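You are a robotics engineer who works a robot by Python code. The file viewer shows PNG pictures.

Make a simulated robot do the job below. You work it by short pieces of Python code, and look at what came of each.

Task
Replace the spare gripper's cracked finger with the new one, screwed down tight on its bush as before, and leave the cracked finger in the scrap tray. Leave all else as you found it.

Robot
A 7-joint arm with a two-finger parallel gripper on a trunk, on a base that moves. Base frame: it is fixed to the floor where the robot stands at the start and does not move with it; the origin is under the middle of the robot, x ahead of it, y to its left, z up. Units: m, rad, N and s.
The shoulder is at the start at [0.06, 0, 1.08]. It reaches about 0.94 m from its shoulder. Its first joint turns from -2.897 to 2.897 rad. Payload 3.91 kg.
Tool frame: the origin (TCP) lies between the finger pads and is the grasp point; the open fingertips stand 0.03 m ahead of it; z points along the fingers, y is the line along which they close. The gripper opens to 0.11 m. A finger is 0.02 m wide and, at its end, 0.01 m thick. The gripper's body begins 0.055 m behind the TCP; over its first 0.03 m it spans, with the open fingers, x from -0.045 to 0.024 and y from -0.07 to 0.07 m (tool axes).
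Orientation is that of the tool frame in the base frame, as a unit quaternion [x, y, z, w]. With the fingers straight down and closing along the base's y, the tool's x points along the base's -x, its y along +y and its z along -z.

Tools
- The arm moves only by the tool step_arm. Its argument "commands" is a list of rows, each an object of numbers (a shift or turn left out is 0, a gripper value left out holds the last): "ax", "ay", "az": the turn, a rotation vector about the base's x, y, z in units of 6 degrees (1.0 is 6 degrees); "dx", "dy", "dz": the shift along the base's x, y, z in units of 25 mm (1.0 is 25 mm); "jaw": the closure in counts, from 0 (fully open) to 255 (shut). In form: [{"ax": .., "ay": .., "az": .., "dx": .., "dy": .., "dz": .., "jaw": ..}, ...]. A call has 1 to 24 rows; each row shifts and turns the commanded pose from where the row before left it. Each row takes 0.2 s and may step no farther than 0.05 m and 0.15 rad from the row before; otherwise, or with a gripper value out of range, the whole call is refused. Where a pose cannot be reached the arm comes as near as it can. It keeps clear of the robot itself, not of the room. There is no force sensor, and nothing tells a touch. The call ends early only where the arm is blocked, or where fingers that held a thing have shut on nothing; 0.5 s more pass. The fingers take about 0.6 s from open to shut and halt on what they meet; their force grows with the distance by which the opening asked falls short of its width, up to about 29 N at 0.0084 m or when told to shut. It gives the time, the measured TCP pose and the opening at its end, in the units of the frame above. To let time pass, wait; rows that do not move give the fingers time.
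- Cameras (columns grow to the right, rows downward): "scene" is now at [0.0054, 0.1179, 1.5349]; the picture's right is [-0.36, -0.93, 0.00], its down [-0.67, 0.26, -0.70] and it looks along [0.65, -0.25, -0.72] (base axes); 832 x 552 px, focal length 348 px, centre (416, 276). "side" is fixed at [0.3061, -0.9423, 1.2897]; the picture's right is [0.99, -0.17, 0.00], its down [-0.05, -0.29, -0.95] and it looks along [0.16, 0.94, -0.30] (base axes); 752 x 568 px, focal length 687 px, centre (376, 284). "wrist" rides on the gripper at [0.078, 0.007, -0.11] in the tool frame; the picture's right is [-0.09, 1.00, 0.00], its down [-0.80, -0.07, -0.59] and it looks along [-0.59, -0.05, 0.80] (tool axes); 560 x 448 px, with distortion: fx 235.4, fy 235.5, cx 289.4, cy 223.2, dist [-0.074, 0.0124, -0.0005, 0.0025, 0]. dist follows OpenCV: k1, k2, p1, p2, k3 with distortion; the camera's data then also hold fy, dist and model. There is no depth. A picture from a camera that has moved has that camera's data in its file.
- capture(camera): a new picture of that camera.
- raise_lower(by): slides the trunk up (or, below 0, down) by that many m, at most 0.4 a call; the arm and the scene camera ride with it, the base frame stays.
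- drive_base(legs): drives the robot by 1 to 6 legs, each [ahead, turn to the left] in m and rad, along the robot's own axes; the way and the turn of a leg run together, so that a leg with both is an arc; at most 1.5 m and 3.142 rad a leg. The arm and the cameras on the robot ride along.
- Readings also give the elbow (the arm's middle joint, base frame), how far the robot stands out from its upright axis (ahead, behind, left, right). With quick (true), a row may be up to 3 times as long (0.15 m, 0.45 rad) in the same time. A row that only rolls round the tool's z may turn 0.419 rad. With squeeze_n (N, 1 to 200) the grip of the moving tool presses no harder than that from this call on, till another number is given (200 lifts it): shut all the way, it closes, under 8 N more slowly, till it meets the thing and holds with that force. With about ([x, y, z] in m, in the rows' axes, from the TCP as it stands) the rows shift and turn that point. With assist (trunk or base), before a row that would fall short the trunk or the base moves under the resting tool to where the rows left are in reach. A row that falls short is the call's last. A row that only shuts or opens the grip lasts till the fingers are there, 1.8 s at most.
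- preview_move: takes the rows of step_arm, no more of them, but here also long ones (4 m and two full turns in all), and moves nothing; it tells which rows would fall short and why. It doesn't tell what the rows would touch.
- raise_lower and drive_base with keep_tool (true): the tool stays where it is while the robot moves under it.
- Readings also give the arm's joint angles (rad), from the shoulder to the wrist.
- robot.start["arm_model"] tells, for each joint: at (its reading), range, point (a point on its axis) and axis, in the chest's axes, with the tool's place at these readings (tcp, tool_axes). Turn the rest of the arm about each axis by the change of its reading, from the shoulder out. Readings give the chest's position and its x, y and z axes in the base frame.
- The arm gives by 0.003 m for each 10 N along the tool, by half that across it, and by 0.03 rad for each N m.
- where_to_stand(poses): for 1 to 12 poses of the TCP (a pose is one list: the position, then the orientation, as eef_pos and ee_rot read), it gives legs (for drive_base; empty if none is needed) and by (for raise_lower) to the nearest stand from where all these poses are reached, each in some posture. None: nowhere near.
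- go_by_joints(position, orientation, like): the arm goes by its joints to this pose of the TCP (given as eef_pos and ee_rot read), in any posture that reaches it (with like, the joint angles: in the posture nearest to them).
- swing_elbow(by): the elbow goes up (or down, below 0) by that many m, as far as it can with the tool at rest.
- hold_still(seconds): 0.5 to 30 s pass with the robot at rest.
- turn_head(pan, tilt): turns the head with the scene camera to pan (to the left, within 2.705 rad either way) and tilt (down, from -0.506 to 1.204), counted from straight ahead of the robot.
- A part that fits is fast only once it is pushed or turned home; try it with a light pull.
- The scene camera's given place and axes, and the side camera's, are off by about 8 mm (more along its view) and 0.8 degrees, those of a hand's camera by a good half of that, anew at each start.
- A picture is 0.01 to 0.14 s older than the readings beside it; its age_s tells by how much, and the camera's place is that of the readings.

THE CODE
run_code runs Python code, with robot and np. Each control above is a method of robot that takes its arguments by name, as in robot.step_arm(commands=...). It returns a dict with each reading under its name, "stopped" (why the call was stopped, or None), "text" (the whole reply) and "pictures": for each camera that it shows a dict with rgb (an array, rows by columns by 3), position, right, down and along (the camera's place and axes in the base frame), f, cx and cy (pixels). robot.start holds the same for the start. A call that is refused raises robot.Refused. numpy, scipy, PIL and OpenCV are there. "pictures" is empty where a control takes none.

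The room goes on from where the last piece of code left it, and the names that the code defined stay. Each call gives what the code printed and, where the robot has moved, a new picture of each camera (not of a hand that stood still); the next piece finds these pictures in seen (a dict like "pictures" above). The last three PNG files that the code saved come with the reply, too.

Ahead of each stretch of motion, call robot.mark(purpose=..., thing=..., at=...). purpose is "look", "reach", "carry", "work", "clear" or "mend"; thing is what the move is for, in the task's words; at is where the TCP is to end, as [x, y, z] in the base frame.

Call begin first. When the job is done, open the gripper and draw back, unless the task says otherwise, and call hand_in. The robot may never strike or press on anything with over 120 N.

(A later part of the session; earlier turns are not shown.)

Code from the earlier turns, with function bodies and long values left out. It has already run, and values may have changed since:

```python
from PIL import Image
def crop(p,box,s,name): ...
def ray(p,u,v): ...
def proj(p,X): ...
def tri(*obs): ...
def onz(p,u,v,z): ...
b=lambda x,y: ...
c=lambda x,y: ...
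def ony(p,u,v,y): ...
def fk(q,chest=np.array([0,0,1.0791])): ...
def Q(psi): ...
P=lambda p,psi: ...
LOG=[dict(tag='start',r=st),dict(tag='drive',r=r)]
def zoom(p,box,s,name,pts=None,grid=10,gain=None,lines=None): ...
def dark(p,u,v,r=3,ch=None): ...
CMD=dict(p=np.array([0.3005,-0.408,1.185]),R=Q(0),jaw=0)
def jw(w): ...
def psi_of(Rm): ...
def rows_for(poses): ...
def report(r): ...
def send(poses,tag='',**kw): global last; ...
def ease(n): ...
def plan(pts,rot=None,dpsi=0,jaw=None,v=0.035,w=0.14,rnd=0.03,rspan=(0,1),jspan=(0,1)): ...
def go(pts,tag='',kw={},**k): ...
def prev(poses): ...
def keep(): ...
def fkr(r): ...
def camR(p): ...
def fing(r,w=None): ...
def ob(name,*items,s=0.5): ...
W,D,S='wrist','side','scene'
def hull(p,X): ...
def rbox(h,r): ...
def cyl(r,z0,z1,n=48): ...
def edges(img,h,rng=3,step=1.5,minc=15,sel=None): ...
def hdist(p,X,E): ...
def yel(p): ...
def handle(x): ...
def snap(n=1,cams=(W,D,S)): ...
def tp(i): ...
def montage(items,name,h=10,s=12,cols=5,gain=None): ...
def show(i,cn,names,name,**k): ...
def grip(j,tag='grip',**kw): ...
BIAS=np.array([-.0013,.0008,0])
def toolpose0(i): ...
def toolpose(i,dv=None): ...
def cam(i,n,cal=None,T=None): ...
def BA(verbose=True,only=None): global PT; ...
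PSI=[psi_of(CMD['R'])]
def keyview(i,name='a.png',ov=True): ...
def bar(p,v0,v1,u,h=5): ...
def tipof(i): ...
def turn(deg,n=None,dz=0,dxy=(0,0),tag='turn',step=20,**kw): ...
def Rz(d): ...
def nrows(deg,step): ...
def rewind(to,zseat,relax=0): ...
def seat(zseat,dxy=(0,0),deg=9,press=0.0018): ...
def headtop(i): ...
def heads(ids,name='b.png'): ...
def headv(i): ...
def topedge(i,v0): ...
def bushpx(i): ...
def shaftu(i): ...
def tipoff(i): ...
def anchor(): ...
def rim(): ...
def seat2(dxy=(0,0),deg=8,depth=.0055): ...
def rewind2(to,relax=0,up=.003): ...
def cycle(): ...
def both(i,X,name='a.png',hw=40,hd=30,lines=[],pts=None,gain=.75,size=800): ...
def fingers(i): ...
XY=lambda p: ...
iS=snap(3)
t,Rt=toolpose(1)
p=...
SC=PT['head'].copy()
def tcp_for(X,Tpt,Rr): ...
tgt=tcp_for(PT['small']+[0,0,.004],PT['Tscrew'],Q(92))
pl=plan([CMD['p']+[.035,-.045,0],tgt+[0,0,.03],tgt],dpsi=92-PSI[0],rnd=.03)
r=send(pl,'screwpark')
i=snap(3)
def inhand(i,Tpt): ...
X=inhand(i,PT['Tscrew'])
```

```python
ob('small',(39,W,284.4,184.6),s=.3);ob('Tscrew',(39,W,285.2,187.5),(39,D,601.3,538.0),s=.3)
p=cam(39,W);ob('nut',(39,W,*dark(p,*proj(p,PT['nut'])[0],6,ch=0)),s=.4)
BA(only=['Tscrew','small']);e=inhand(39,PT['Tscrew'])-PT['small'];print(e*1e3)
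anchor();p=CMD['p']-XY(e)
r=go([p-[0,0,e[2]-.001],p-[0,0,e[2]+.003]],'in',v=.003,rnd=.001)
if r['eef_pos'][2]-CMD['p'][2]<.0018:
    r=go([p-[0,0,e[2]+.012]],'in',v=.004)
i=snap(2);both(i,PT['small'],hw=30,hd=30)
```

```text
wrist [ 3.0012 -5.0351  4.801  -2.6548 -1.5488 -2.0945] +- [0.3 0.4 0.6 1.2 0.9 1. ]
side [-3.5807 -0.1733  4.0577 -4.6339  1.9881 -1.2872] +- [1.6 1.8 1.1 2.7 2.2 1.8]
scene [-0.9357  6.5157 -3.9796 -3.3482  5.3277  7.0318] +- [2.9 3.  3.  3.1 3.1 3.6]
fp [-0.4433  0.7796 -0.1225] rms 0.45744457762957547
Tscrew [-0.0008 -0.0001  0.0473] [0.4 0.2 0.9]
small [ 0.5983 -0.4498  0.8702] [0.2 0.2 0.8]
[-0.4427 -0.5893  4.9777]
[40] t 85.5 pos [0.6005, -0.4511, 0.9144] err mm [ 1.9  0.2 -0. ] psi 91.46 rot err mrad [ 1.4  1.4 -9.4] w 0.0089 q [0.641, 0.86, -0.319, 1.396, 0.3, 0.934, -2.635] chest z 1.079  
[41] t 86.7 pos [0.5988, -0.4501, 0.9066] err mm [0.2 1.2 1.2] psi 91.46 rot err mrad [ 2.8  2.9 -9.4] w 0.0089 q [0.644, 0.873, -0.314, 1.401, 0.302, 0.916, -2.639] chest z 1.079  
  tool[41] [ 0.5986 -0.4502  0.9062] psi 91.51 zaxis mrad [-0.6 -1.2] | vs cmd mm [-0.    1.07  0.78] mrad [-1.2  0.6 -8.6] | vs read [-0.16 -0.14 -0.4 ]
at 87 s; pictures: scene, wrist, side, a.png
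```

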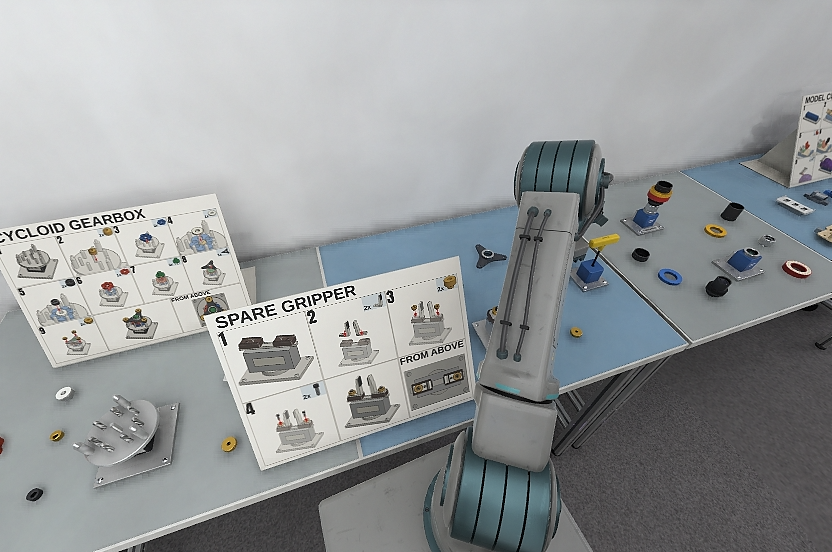

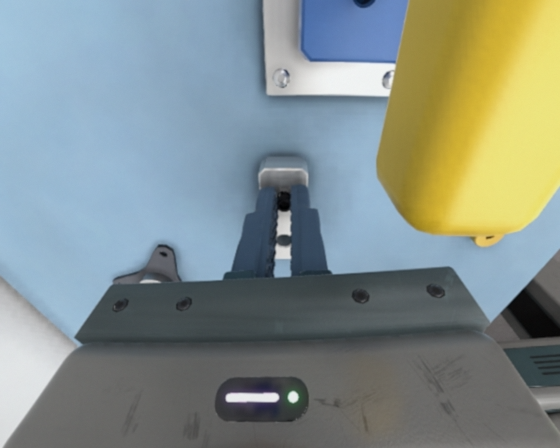

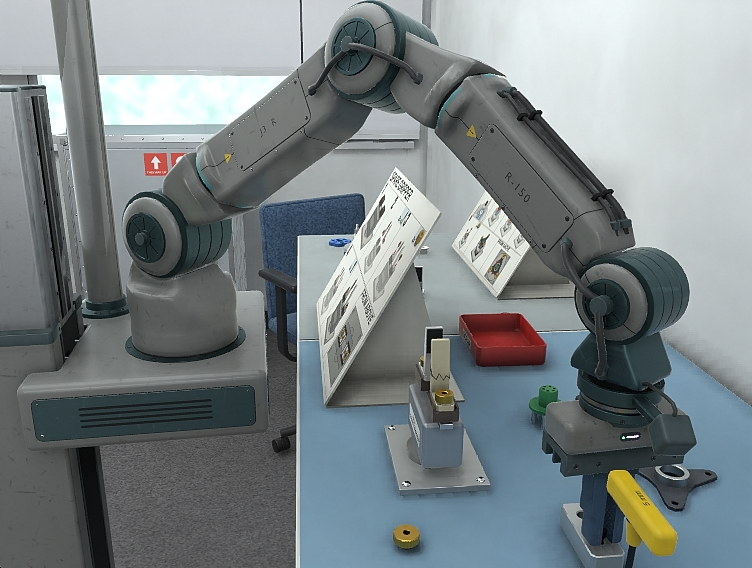

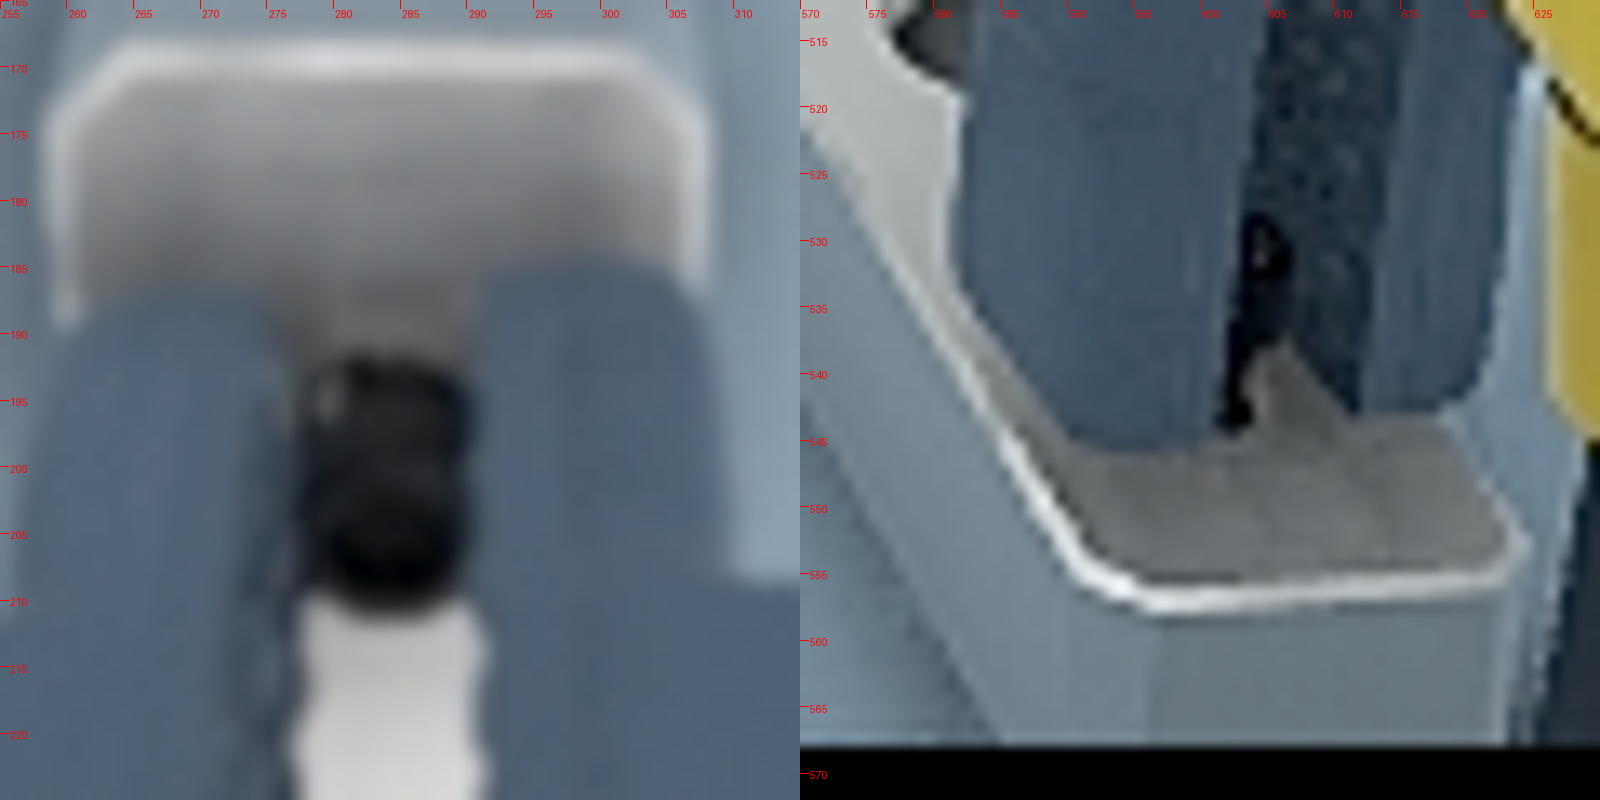

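```python
r=go([CMD['p']-[0,0,.002]],'in',v=.003)
zerr=r['eef_pos'][2]-CMD['p'][2];SCREW_PARK=np.array(r['eef_pos'])
robot.mark(purpose="clear",thing="screw",at=[0.598,-0.45,0.96])
r=send([(CMD['p']+[0,0,max(zerr-.0005,0)],CMD['R'],jw(.016)),(CMD['p']+[0,0,max(zerr-.0005,0)],CMD['R'],jw(.028))],'release');anchor();iP=snap(2)
both(iP,PT['small'],'b.png',hw=30,hd=30)
robot.mark(purpose="reach",thing="bush",at=[0.488,-0.2985,0.9805])
tgt=np.r_[SC[:2]-BIAS[:2],.9815]
pl=plan([CMD['p']+[0,0,.05],tgt+[.035,-.045,.035],tgt+[0,0,.03],tgt],dpsi=86.4-PSI[0],rnd=.03,jaw=jw(.036),jspan=(.3,.6));prev(pl)
r=send(pl,'tobush');PSI[0]=86.4;i=snap(3)
both(i,SC-[0,0,.005],lines=fingers(i)+[cyl(.0098,.9486,.9566)+XY(SC)])
```

```text
[42] t 87.3 pos [0.5999, -0.4513, 0.9032] err mm [ 1.3  0.  -0.2] psi 91.46 rot err mrad [ 1.4  1.4 -9.4] w 0.0089 q [0.646, 0.874, -0.312, 1.401, 0.302, 0.913, -2.639] chest z 1.079  
[43] t 88.0 pos [0.5995, -0.4522, 0.9038] err mm [ 0.9 -0.9  0.4] psi 91.94 rot err mrad [ 2.8  2.9 -1. ] w 0.0279 q [0.646, 0.874, -0.311, 1.401, 0.3, 0.915, -2.644] chest z 1.079  
  tool[43] [ 0.5978 -0.4511  0.904 ] psi 91.89 zaxis mrad [ 0.6 -1.9] | vs cmd mm [-0.8   0.25  0.61] mrad [-1.9 -0.6 -1.9] | vs read [-1.66  1.14  0.23]
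10 every row is in reach
[44] t 90.4 pos [0.4887, -0.2977, 0.9796] err mm [-0.6  1.6 -1.9] psi 86.35 rot err mrad [-2.9 -2.7 -0.8] w 0.0359 q [0.454, 0.36, -0.389, 2.094, 0.202, 0.719, -2.482] chest z 1.0791  
  tool[44] [ 0.4876 -0.2973  0.9791] psi 86.30 zaxis mrad [ 3.1 -6.4] | vs cmd mm [-1.7   2.05 -2.38] mrad [-6.4 -3.1 -1.8] | vs read [-1.12  0.44 -0.48]
at 90 s; pictures: scene, wrist, side, b.png, a.png
```

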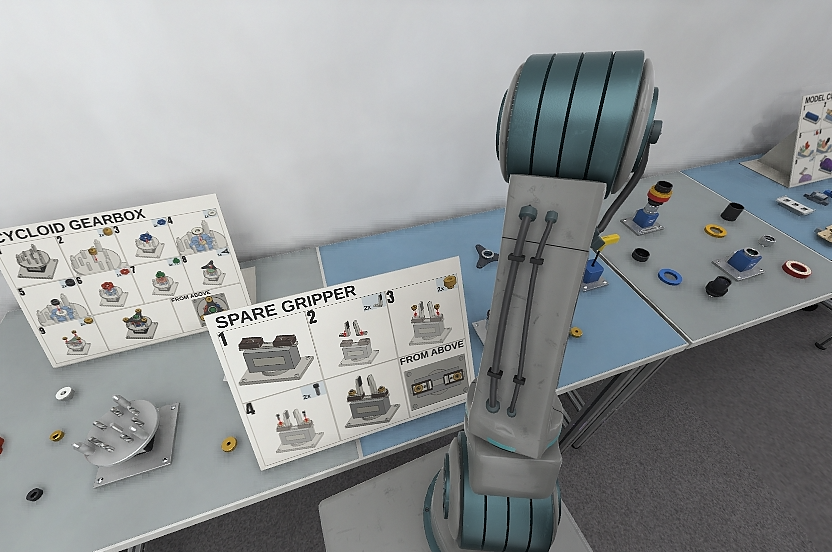

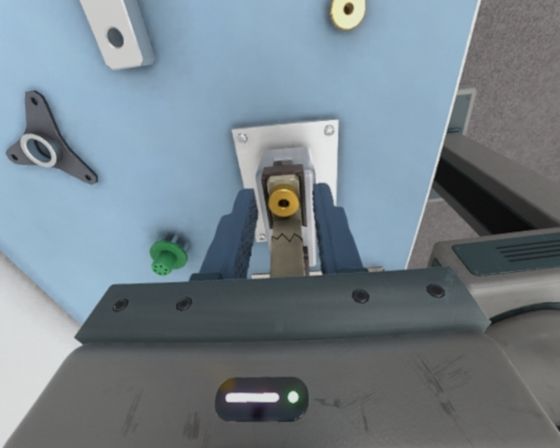

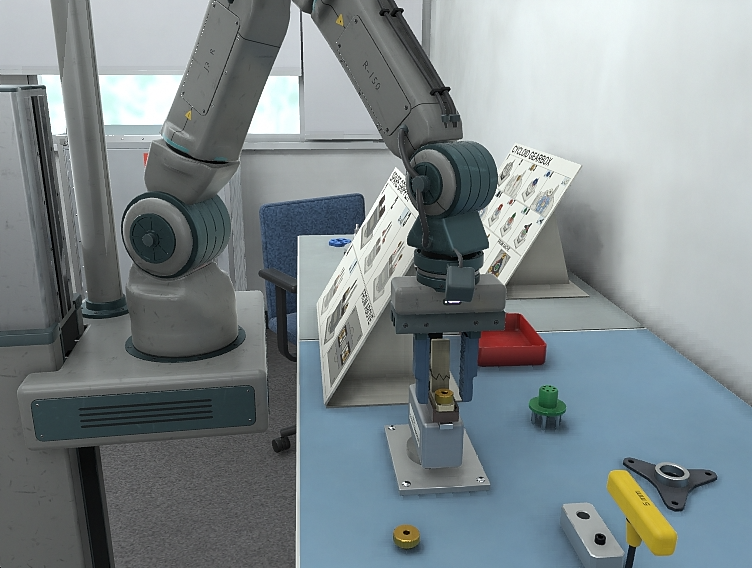

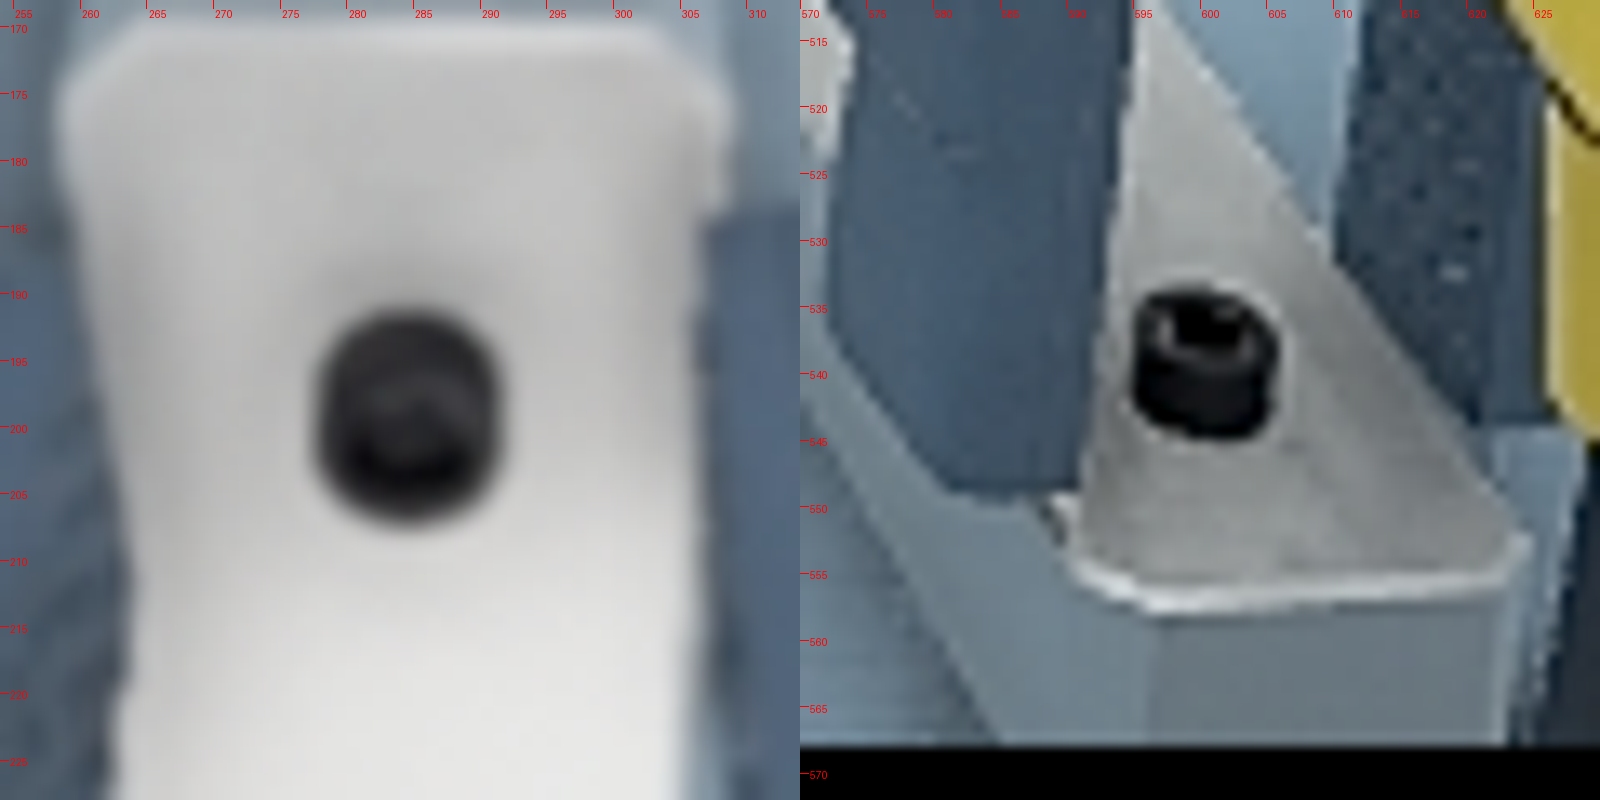

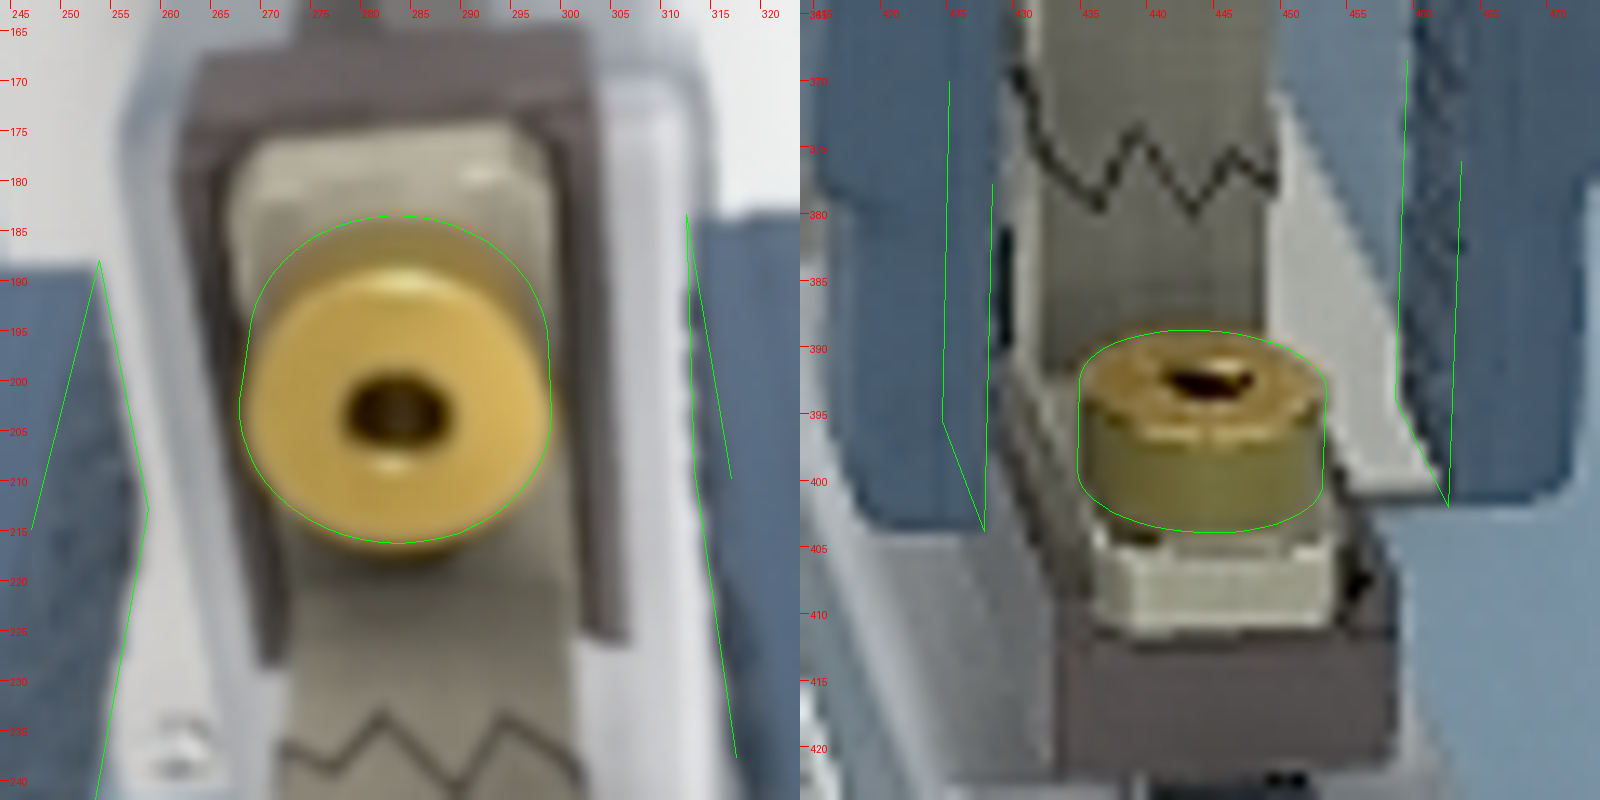

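```python
ob('bushtop',(44,W,283.7,203.6),s=.3)
anchor();p=CMD['p']+[.0005,-.001,.0016]
r=send([(p,CMD['R'],jw(.028)),(p,CMD['R'],255)],'gripbush');iB=snap(3)
both(iB,SC-[0,0,.005],'b.png',lines=fingers(iB))
assert .016<r['width']<.022
robot.mark(purpose="carry",thing="bush",at=[0.6006,-0.4096,0.902])
r=go([p+[0,0,.004]],'pull',v=.002)
if abs(r['eef_pos'][2]-CMD['p'][2])<.002:
    r=go([p+[0,0,.024]],'pull',v=.008)
i=snap(3);both(i,SC+[0,0,.003],hw=40,hd=35)
```

```text
[45] t 91.5 pos [0.4906, -0.2987, 0.9822] err mm [1.4 0.  1. ] psi 86.35 rot err mrad [-2.9 -2.7 -0.8] w 0.0189 q [0.454, 0.356, -0.391, 2.089, 0.199, 0.728, -2.48] chest z 1.0791  
  tool[45] [ 0.4896 -0.2983  0.9825] psi 86.31 zaxis mrad [ 3.1 -5.5] | vs cmd mm [0.38 0.44 1.26] mrad [-5.5 -3.1 -1.6] | vs read [-1.02  0.44  0.26]
[46] t 92.2 pos [0.489, -0.2981, 0.9865] err mm [-0.2  0.6  1.3] psi 86.35 rot err mrad [-2.9 -2.7 -0.8] w 0.0189 q [0.452, 0.349, -0.393, 2.086, 0.194, 0.738, -2.475] chest z 1.0791  
[47] t 93.3 pos [0.4884, -0.2989, 1.0068] err mm [-0.8 -0.2  1.6] psi 86.35 rot err mrad [-2.9 -2.7 -0.8] w 0.0189 q [0.443, 0.309, -0.403, 2.066, 0.166, 0.794, -2.454] chest z 1.0791  
  tool[47] [ 0.4875 -0.2984  1.0074] psi 86.31 zaxis mrad [ 3.6 -5.8] | vs cmd mm [-1.75  0.32  2.2 ] mrad [-5.8 -3.6 -1.6] | vs read [-0.95  0.52  0.6 ]
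at 93 s; pictures: scene, wrist, side, b.png, a.png
```

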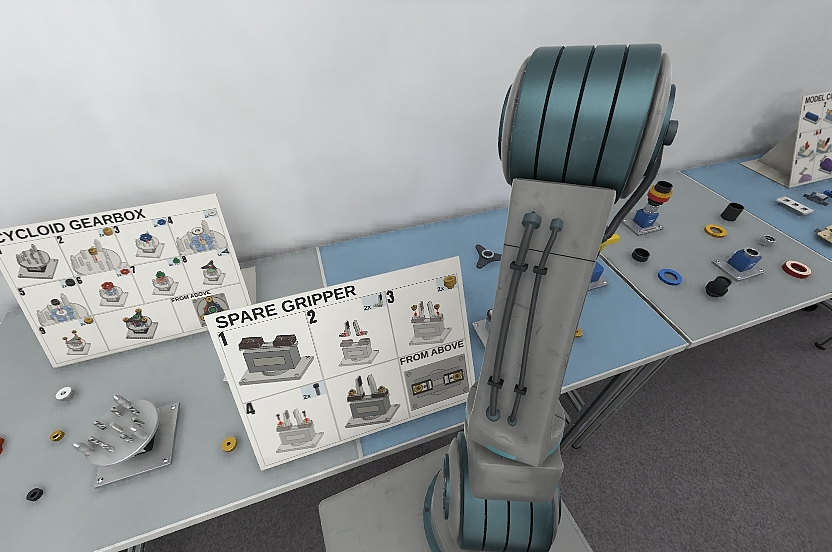

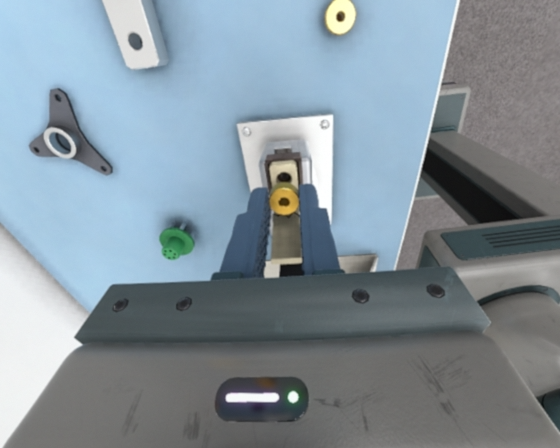

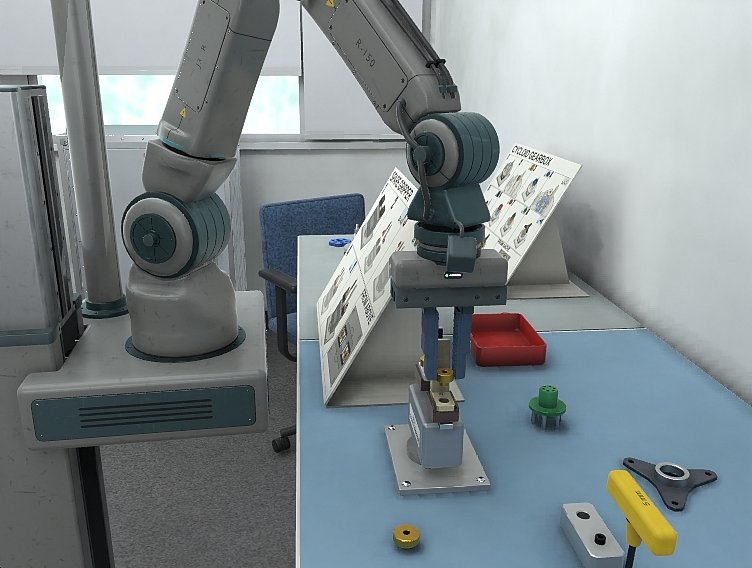

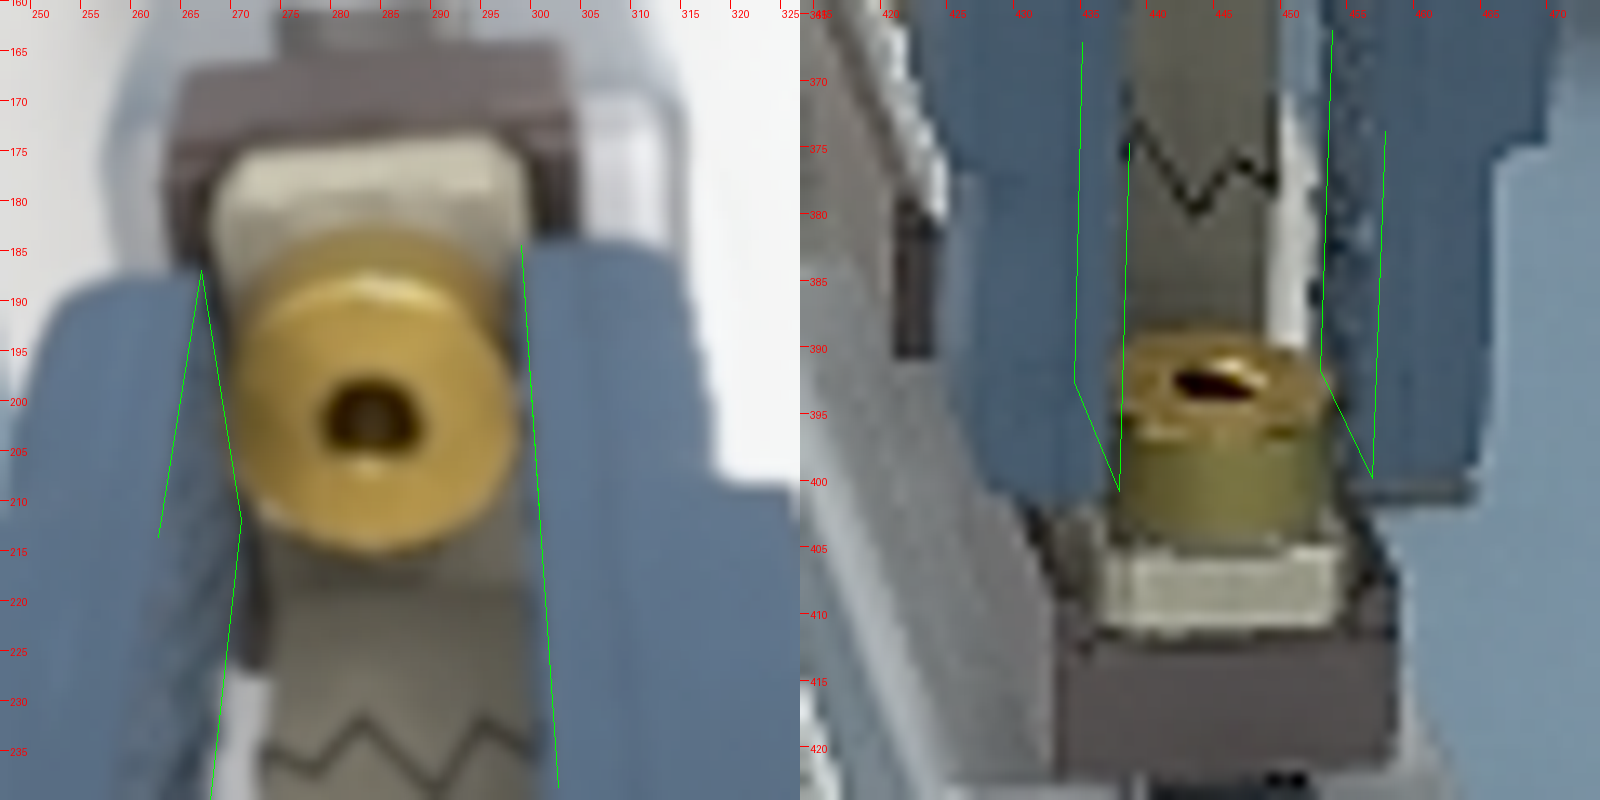

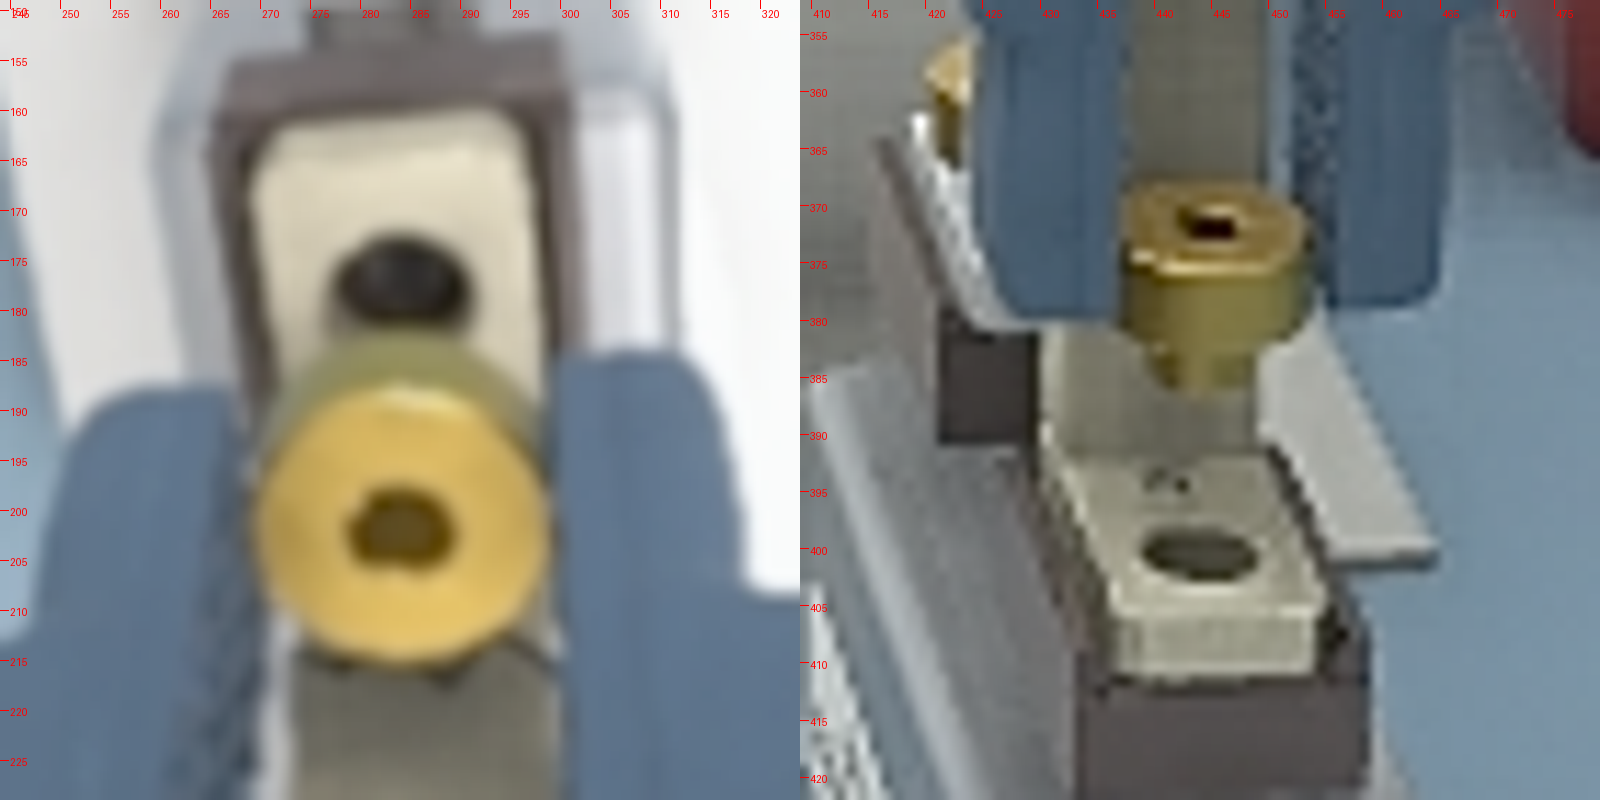

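```python
ob('Tbush',(47,W,284.1,202.0),(47,D,444.9,371.6),s=.3);ob('foothole',(47,W,284.1,179.2),(47,D,443.9,400.5),s=.4)
def autolm(k,names=('nut','big')):
    p=cam(k,W)
    for n in names:
        uv=proj(p,PT[n])[0];d=np.dot(PT[n]-p['position'],p['along']);rr=235/d*(.0055 if n=='nut' else .0095)
        if rr+3<uv[0]<560-rr-4 and rr+3<uv[1]<255 and not(200<uv[0]<370 and uv[1]>172):
            m=dark(p,*uv,rr,ch=0)
            if np.hypot(*(np.array(m)-uv))<2.5: ob(n,(k,W,*m),s=.45)
autolm(44);autolm(47)
BA(only=['Tbush','foothole','bushtop','big','head']);anchor()
TB=PT['Tbush']+[0,0,.016]
tgt=tcp_for(PT['big']+[0,0,.004],TB,Q(86.4))
pl=plan([CMD['p']+[.035,-.04,0],tgt+[0,0,.03],tgt],rnd=.03);prev(pl)
r=send(pl,'bushpark');i=snap(3)
X=inhand(i,TB);print((X-PT['big'])*1e3)
both(i,PT['big']+[0,0,.008],pts=[X,PT['big'],inhand(i,PT['Tbush'])],hw=30,hd=25,lines=[inhand(i,cyl(.0098,0,.009)+PT['Tbush']),inhand(i,cyl(.005,0.009,.016)+PT['Tbush']),cyl(.0062,0,0.0001)+PT['big']])
```

```text
wrist [ 2.9807 -5.0159  4.8253 -2.5506 -1.4915 -1.993 ] +- [0.2 0.4 0.6 1.2 0.9 1. ]
side [-3.7136 -0.1223  3.9798 -4.5664  2.1018 -1.4767] +- [1.6 1.8 1.1 2.7 2.2 1.7]
scene [-0.8991  6.5518 -3.9121 -3.291   5.3224  7.1042] +- [2.9 3.  3.  3.1 3.1 3.6]
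fp [-0.4463  0.7759 -0.1233] rms 0.4537333156287402
Tbush [ 0.0001 -0.0003  0.0258] [0.6 0.2 1.1]
big [ 0.6006 -0.4098  0.8703] [0.3 0.2 0.8]
bushtop [ 0.4881 -0.2984  0.9566] [0.2 0.5 1. ]
foothole [ 0.4883 -0.2983  0.9475] [0.4 0.7 1.1]
head [ 0.488  -0.2985  0.96  ] [0.2 0.3 0.8]
8 every row is in reach
[48] t 95.3 pos [0.6027, -0.4112, 0.9175] err mm [ 1.1 -0.8  1.4] psi 86.35 rot err mrad [-2.9 -2.7 -0.8] w 0.0189 q [0.571, 0.796, -0.326, 1.525, 0.304, 0.867, -2.512] chest z 1.08  
  tool[48] [ 0.6016 -0.4113  0.9177] psi 86.35 zaxis mrad [ 2.1 -5.5] | vs cmd mm [ 0.05 -0.91  1.58] mrad [-5.5 -2.1 -0.9] | vs read [-1.05 -0.11  0.2 ]
[ 1.4386 -1.937   5.5815]
at 95 s; pictures: scene, wrist, side, a.png
```

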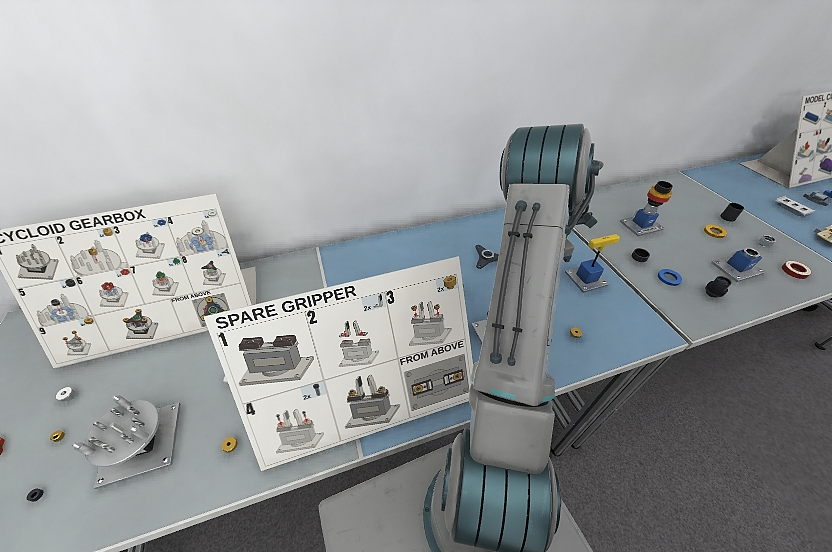

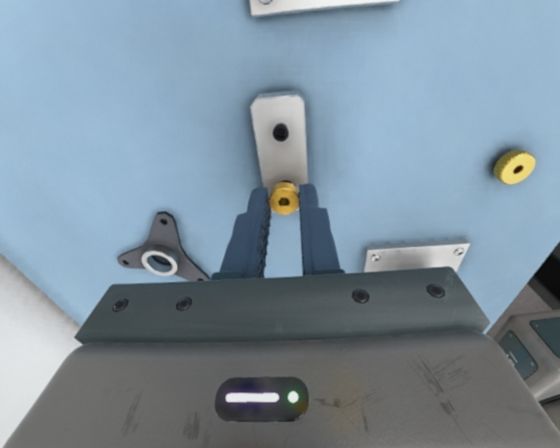

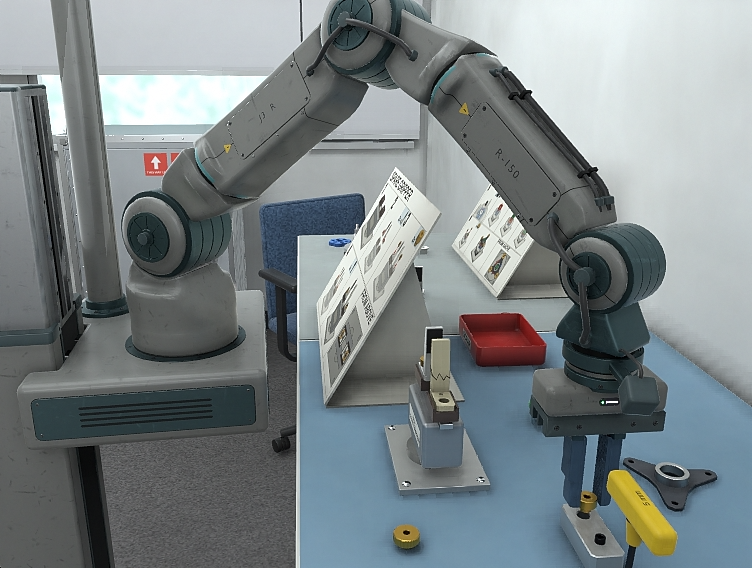

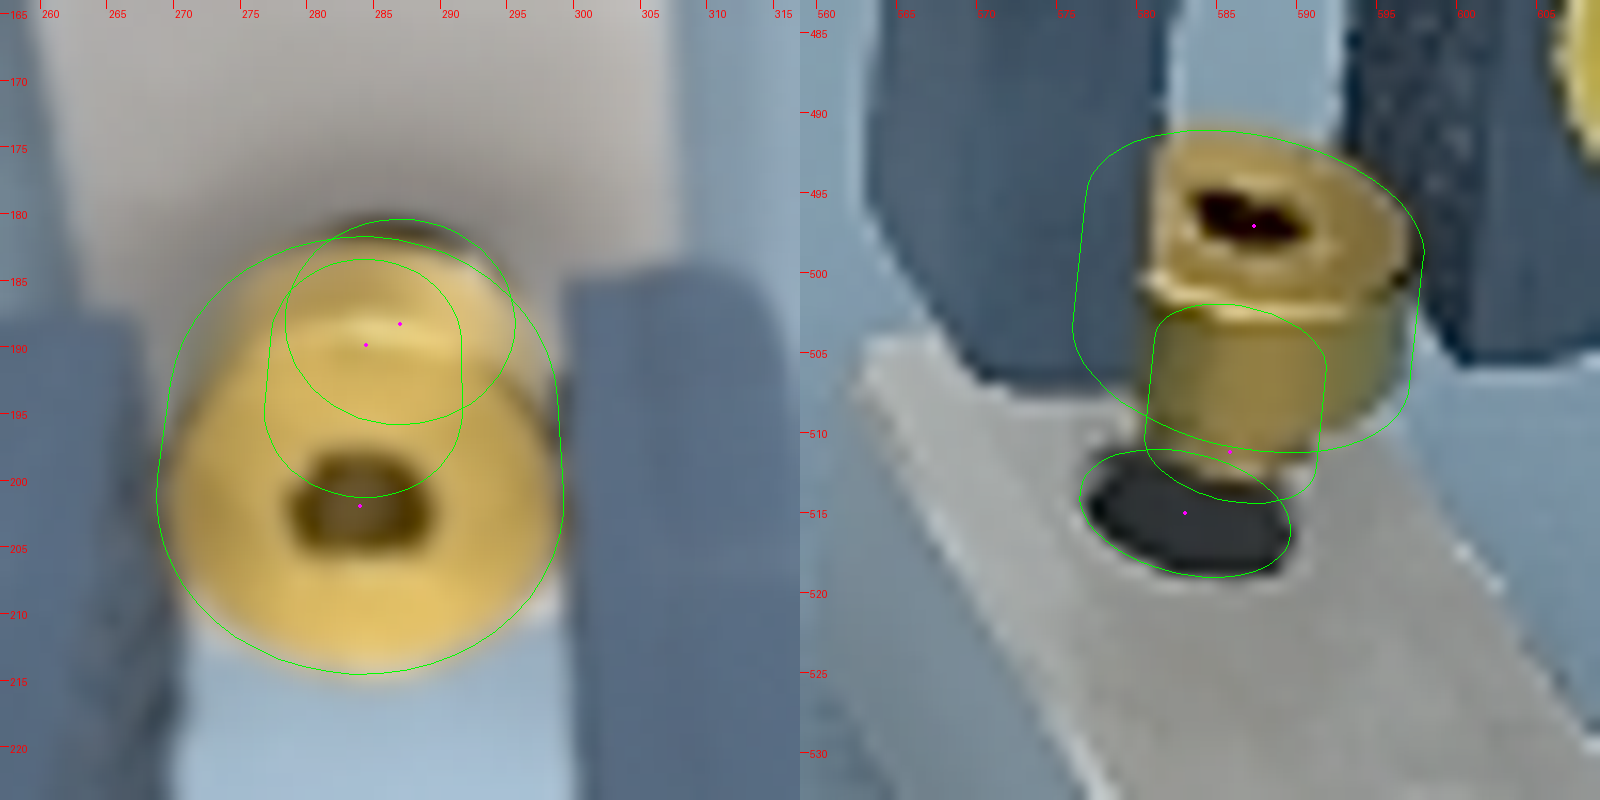

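```python
ob('Tbush',(48,W,284.1,202.0),(48,D,587.0,496.5),s=.3);autolm(48,('nut',))
def anchor():
    CMD['p']=(toolpose(len(LOG)-1)[0]-BIAS) if 'pic' in LOG[-1] else np.array(last['eef_pos'])
anchor();p=CMD['p']+[-.0011,.0015,0]
r=go([p-[0,0,.004],np.r_[p[:2],.9052]],'in',v=.003,rnd=.001)
i=snap(2);both(i,PT['big']+[0,0,.005],hw=30,hd=25,lines=[cyl(.0098,0,0.009)+PT['big']])
```

```text
[49] t 96.7 pos [0.6022, -0.4095, 0.9045] err mm [ 0.4  1.1 -0.7] psi 86.35 rot err mrad [-2.9 -2.7 -0.8] w 0.0189 q [0.574, 0.808, -0.318, 1.541, 0.307, 0.838, -2.515] chest z 1.08  
  tool[49] [ 0.6005 -0.409   0.905 ] psi 86.34 zaxis mrad [ 6.6 -6.5] | vs cmd mm [-1.35  1.65 -0.16] mrad [-6.4 -6.6 -1. ] | vs read [-1.71  0.54  0.54]
at 97 s; pictures: scene, wrist, side, a.png
```

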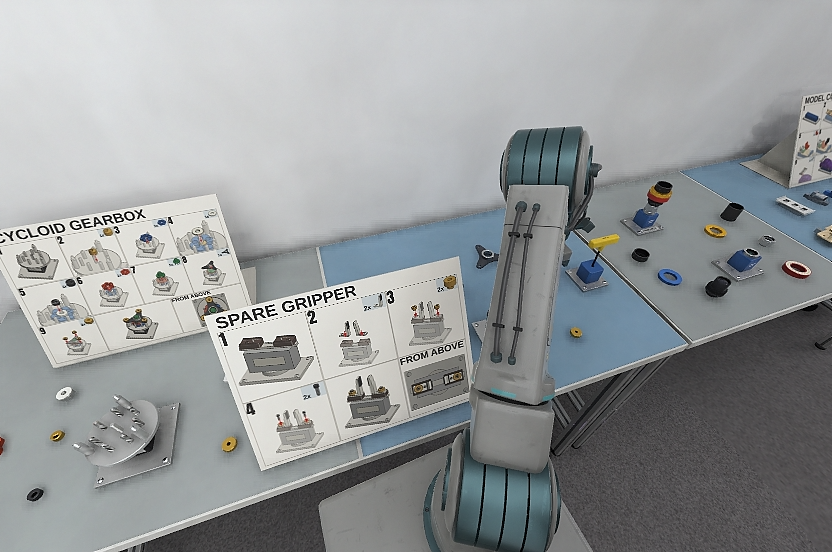

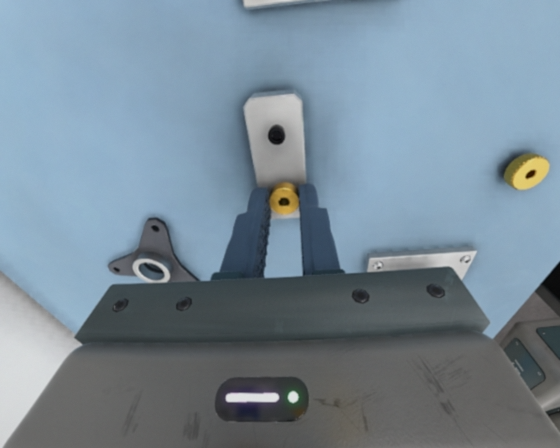

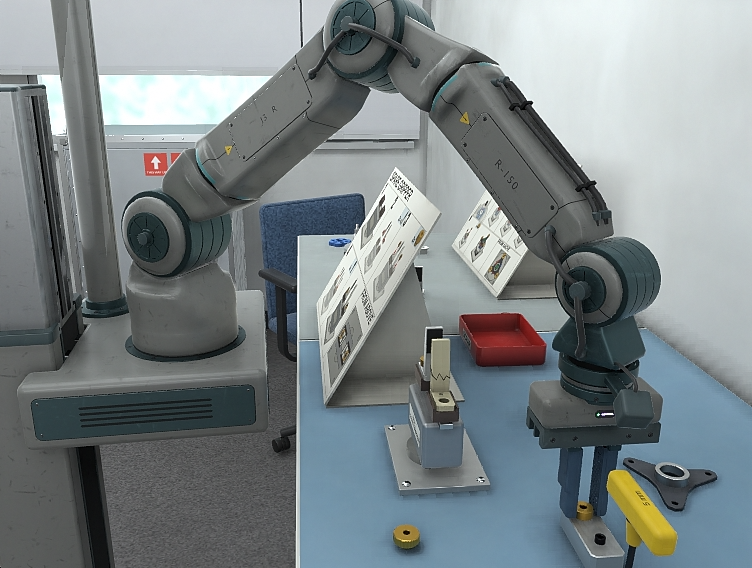

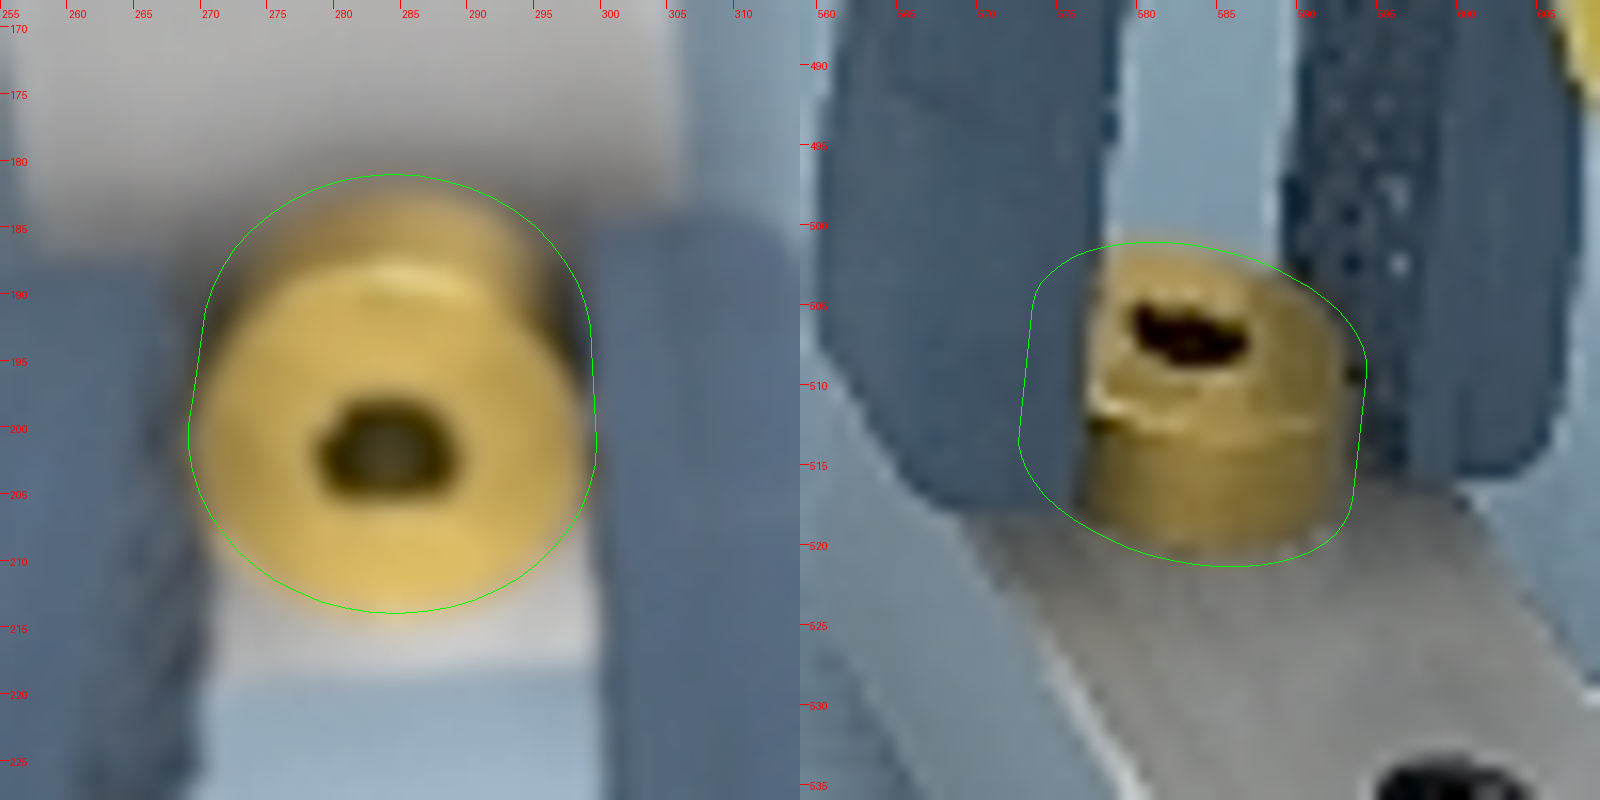

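```python
O=np.array([.4881,-.2984,.9475]);AZ=np.degrees(np.arctan2(*(PT['pNL']-PT['pNR'])[1::-1]));print(AZ)
RF=Rz(AZ)
loc=lambda X:RF.inv().apply(X-O)*1e3
w5,d5=cam(5,W),cam(5,D)
a=tri((w5,224.7,120.3),(d5,449.9,340.0));b_=tri((w5,212.3,139.5),(d5,431.5,340.6));print(loc(a[0]),a[1],loc(b_[0]),b_[1])
zt=(a[0][2]+b_[0][2])/2
print('inner top',loc(onz(w5,219.5,116.0,zt)),loc(onz(w5,207.2,135.7,zt)),'pin',loc(onz(w5,242,121,.9475)),'root',loc(onz(cam(47,D),440,391.6,.9475)),'end',loc(onz(cam(47,D),445.5,405.6,.9475)),loc(onz(cam(47,W),283,165,.9475)))
print('wall top',[loc(tri((cam(44,W),*w),(d5,*d))[0]) for w,d in(((261.3,175.5),(458.8,411.3)),((303.5,172.3),(433,412.5)))])
def fmodel():
    foot=np.array([[x,y,z] for x in(-.013,.03) for y in(-.01,.01) for z in(0,-.008)]);up=np.array([[x,y,z] for x,z in((.02,0),(.03,0),(.03,.06),(.025,.06)) for y in(-.01,.01)])
    return np.vstack([foot,foot]),np.vstack([up,up])
def fshow(items,Of,Rf,name,h=40,size=560,gain=.8):
    ims=[]
    for i,cn,*hh in items:
        p=cam(i,cn);H=hh[0] if hh else h;u,v=proj(p,Of+Rf.apply([.015,0,.02]))[0].round().astype(int)
        ims.append(zoom(p,(u-H,v-H,u+H,v+H),size/2/H,None,grid=10,gain=gain,lines=[hull(p,Of+Rf.apply(m)) for m in fmodel()+(cyl(.0055,0,1e-5),)]))
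    M=Image.new('RGB',(size*min(3,len(ims)),size*(-(-len(ims)//3))))
    for k,im in enumerate(ims):M.paste(im,(size*(k%3),size*(k//3)))
    M.save(name)
fshow([(5,W),(48,D,50),(47,W,70),(10,W),(1,W,30),(6,S,22)],O,RF,'a.png')
w6=cam(6,W)
print('new top +x corner',tri((w6,51.8,305.2),(d5,423.3,266.3)))
print('new base',onz(w6,71,283.5,.85),onz(w6,77.5,287.3,.85),'hole',onz(cam(0,S),227.6,328.3,.858))
print('tray',[tri((w6,*w),(d5,*d)) for w,d in(((103,202),(477,347)),((35,157),(547,345)),((13,209),(520,313)),((74,246),(459,314.5)))])
print('card',tri((cam(0,S),429,215),(d5,441,211),(cam(1,S),457.5,256.5)),tri((cam(0,S),207,259),(d5,395,167),(cam(1,S),204.5,316.5)),onz(w6,82,282.5,.853),onz(w6,171,171,.853))
```

```text
86.26812250859776
[24.8258 -9.1888 59.3365] [0.0003, 0.0003] [25.0333 10.5252 59.2041] [0.0001, 0.0001]
inner top [29.7857 -9.0314 59.2703] [29.8064 10.3682 59.2703] pin [14.6499  0.6592  0.    ] root [21.2469  0.2194  0.    ] end [-11.4392   0.7791   0.    ] [-11.4026   0.0238   0.    ]
wall top [array([-12.9371, -13.6301,  -6.6751]), array([-12.7545,  13.9787,  -6.7304])]
new top +x corner (array([0.6157, 0.3224, 0.9133]), [0.0001, 0.0001])
new base [0.6158 0.3264 0.85  ] [0.5993 0.3297 0.85  ] hole [0.6104 0.3548 0.858 ]
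tray [(array([ 0.6222, -0.0114,  0.8798]), [0.0022, 0.0022]), (array([ 0.7317, -0.0146,  0.8775]), [0.0, 0.0]), (array([0.7407, 0.1199, 0.881 ]), [0.0012, 0.0012]), (array([0.6339, 0.132 , 0.8803]), [0.0002, 0.0002])]
card (array([ 0.5265, -0.1169,  1.1134]), [0.002, 0.0022, 0.0008]) (array([0.552 , 0.2974, 1.1121]), [0.0003, 0.0, 0.0004]) [0.5955 0.2935 0.853 ] [ 0.5691 -0.1216  0.853 ]
at 97 s; pictures: a.png
```

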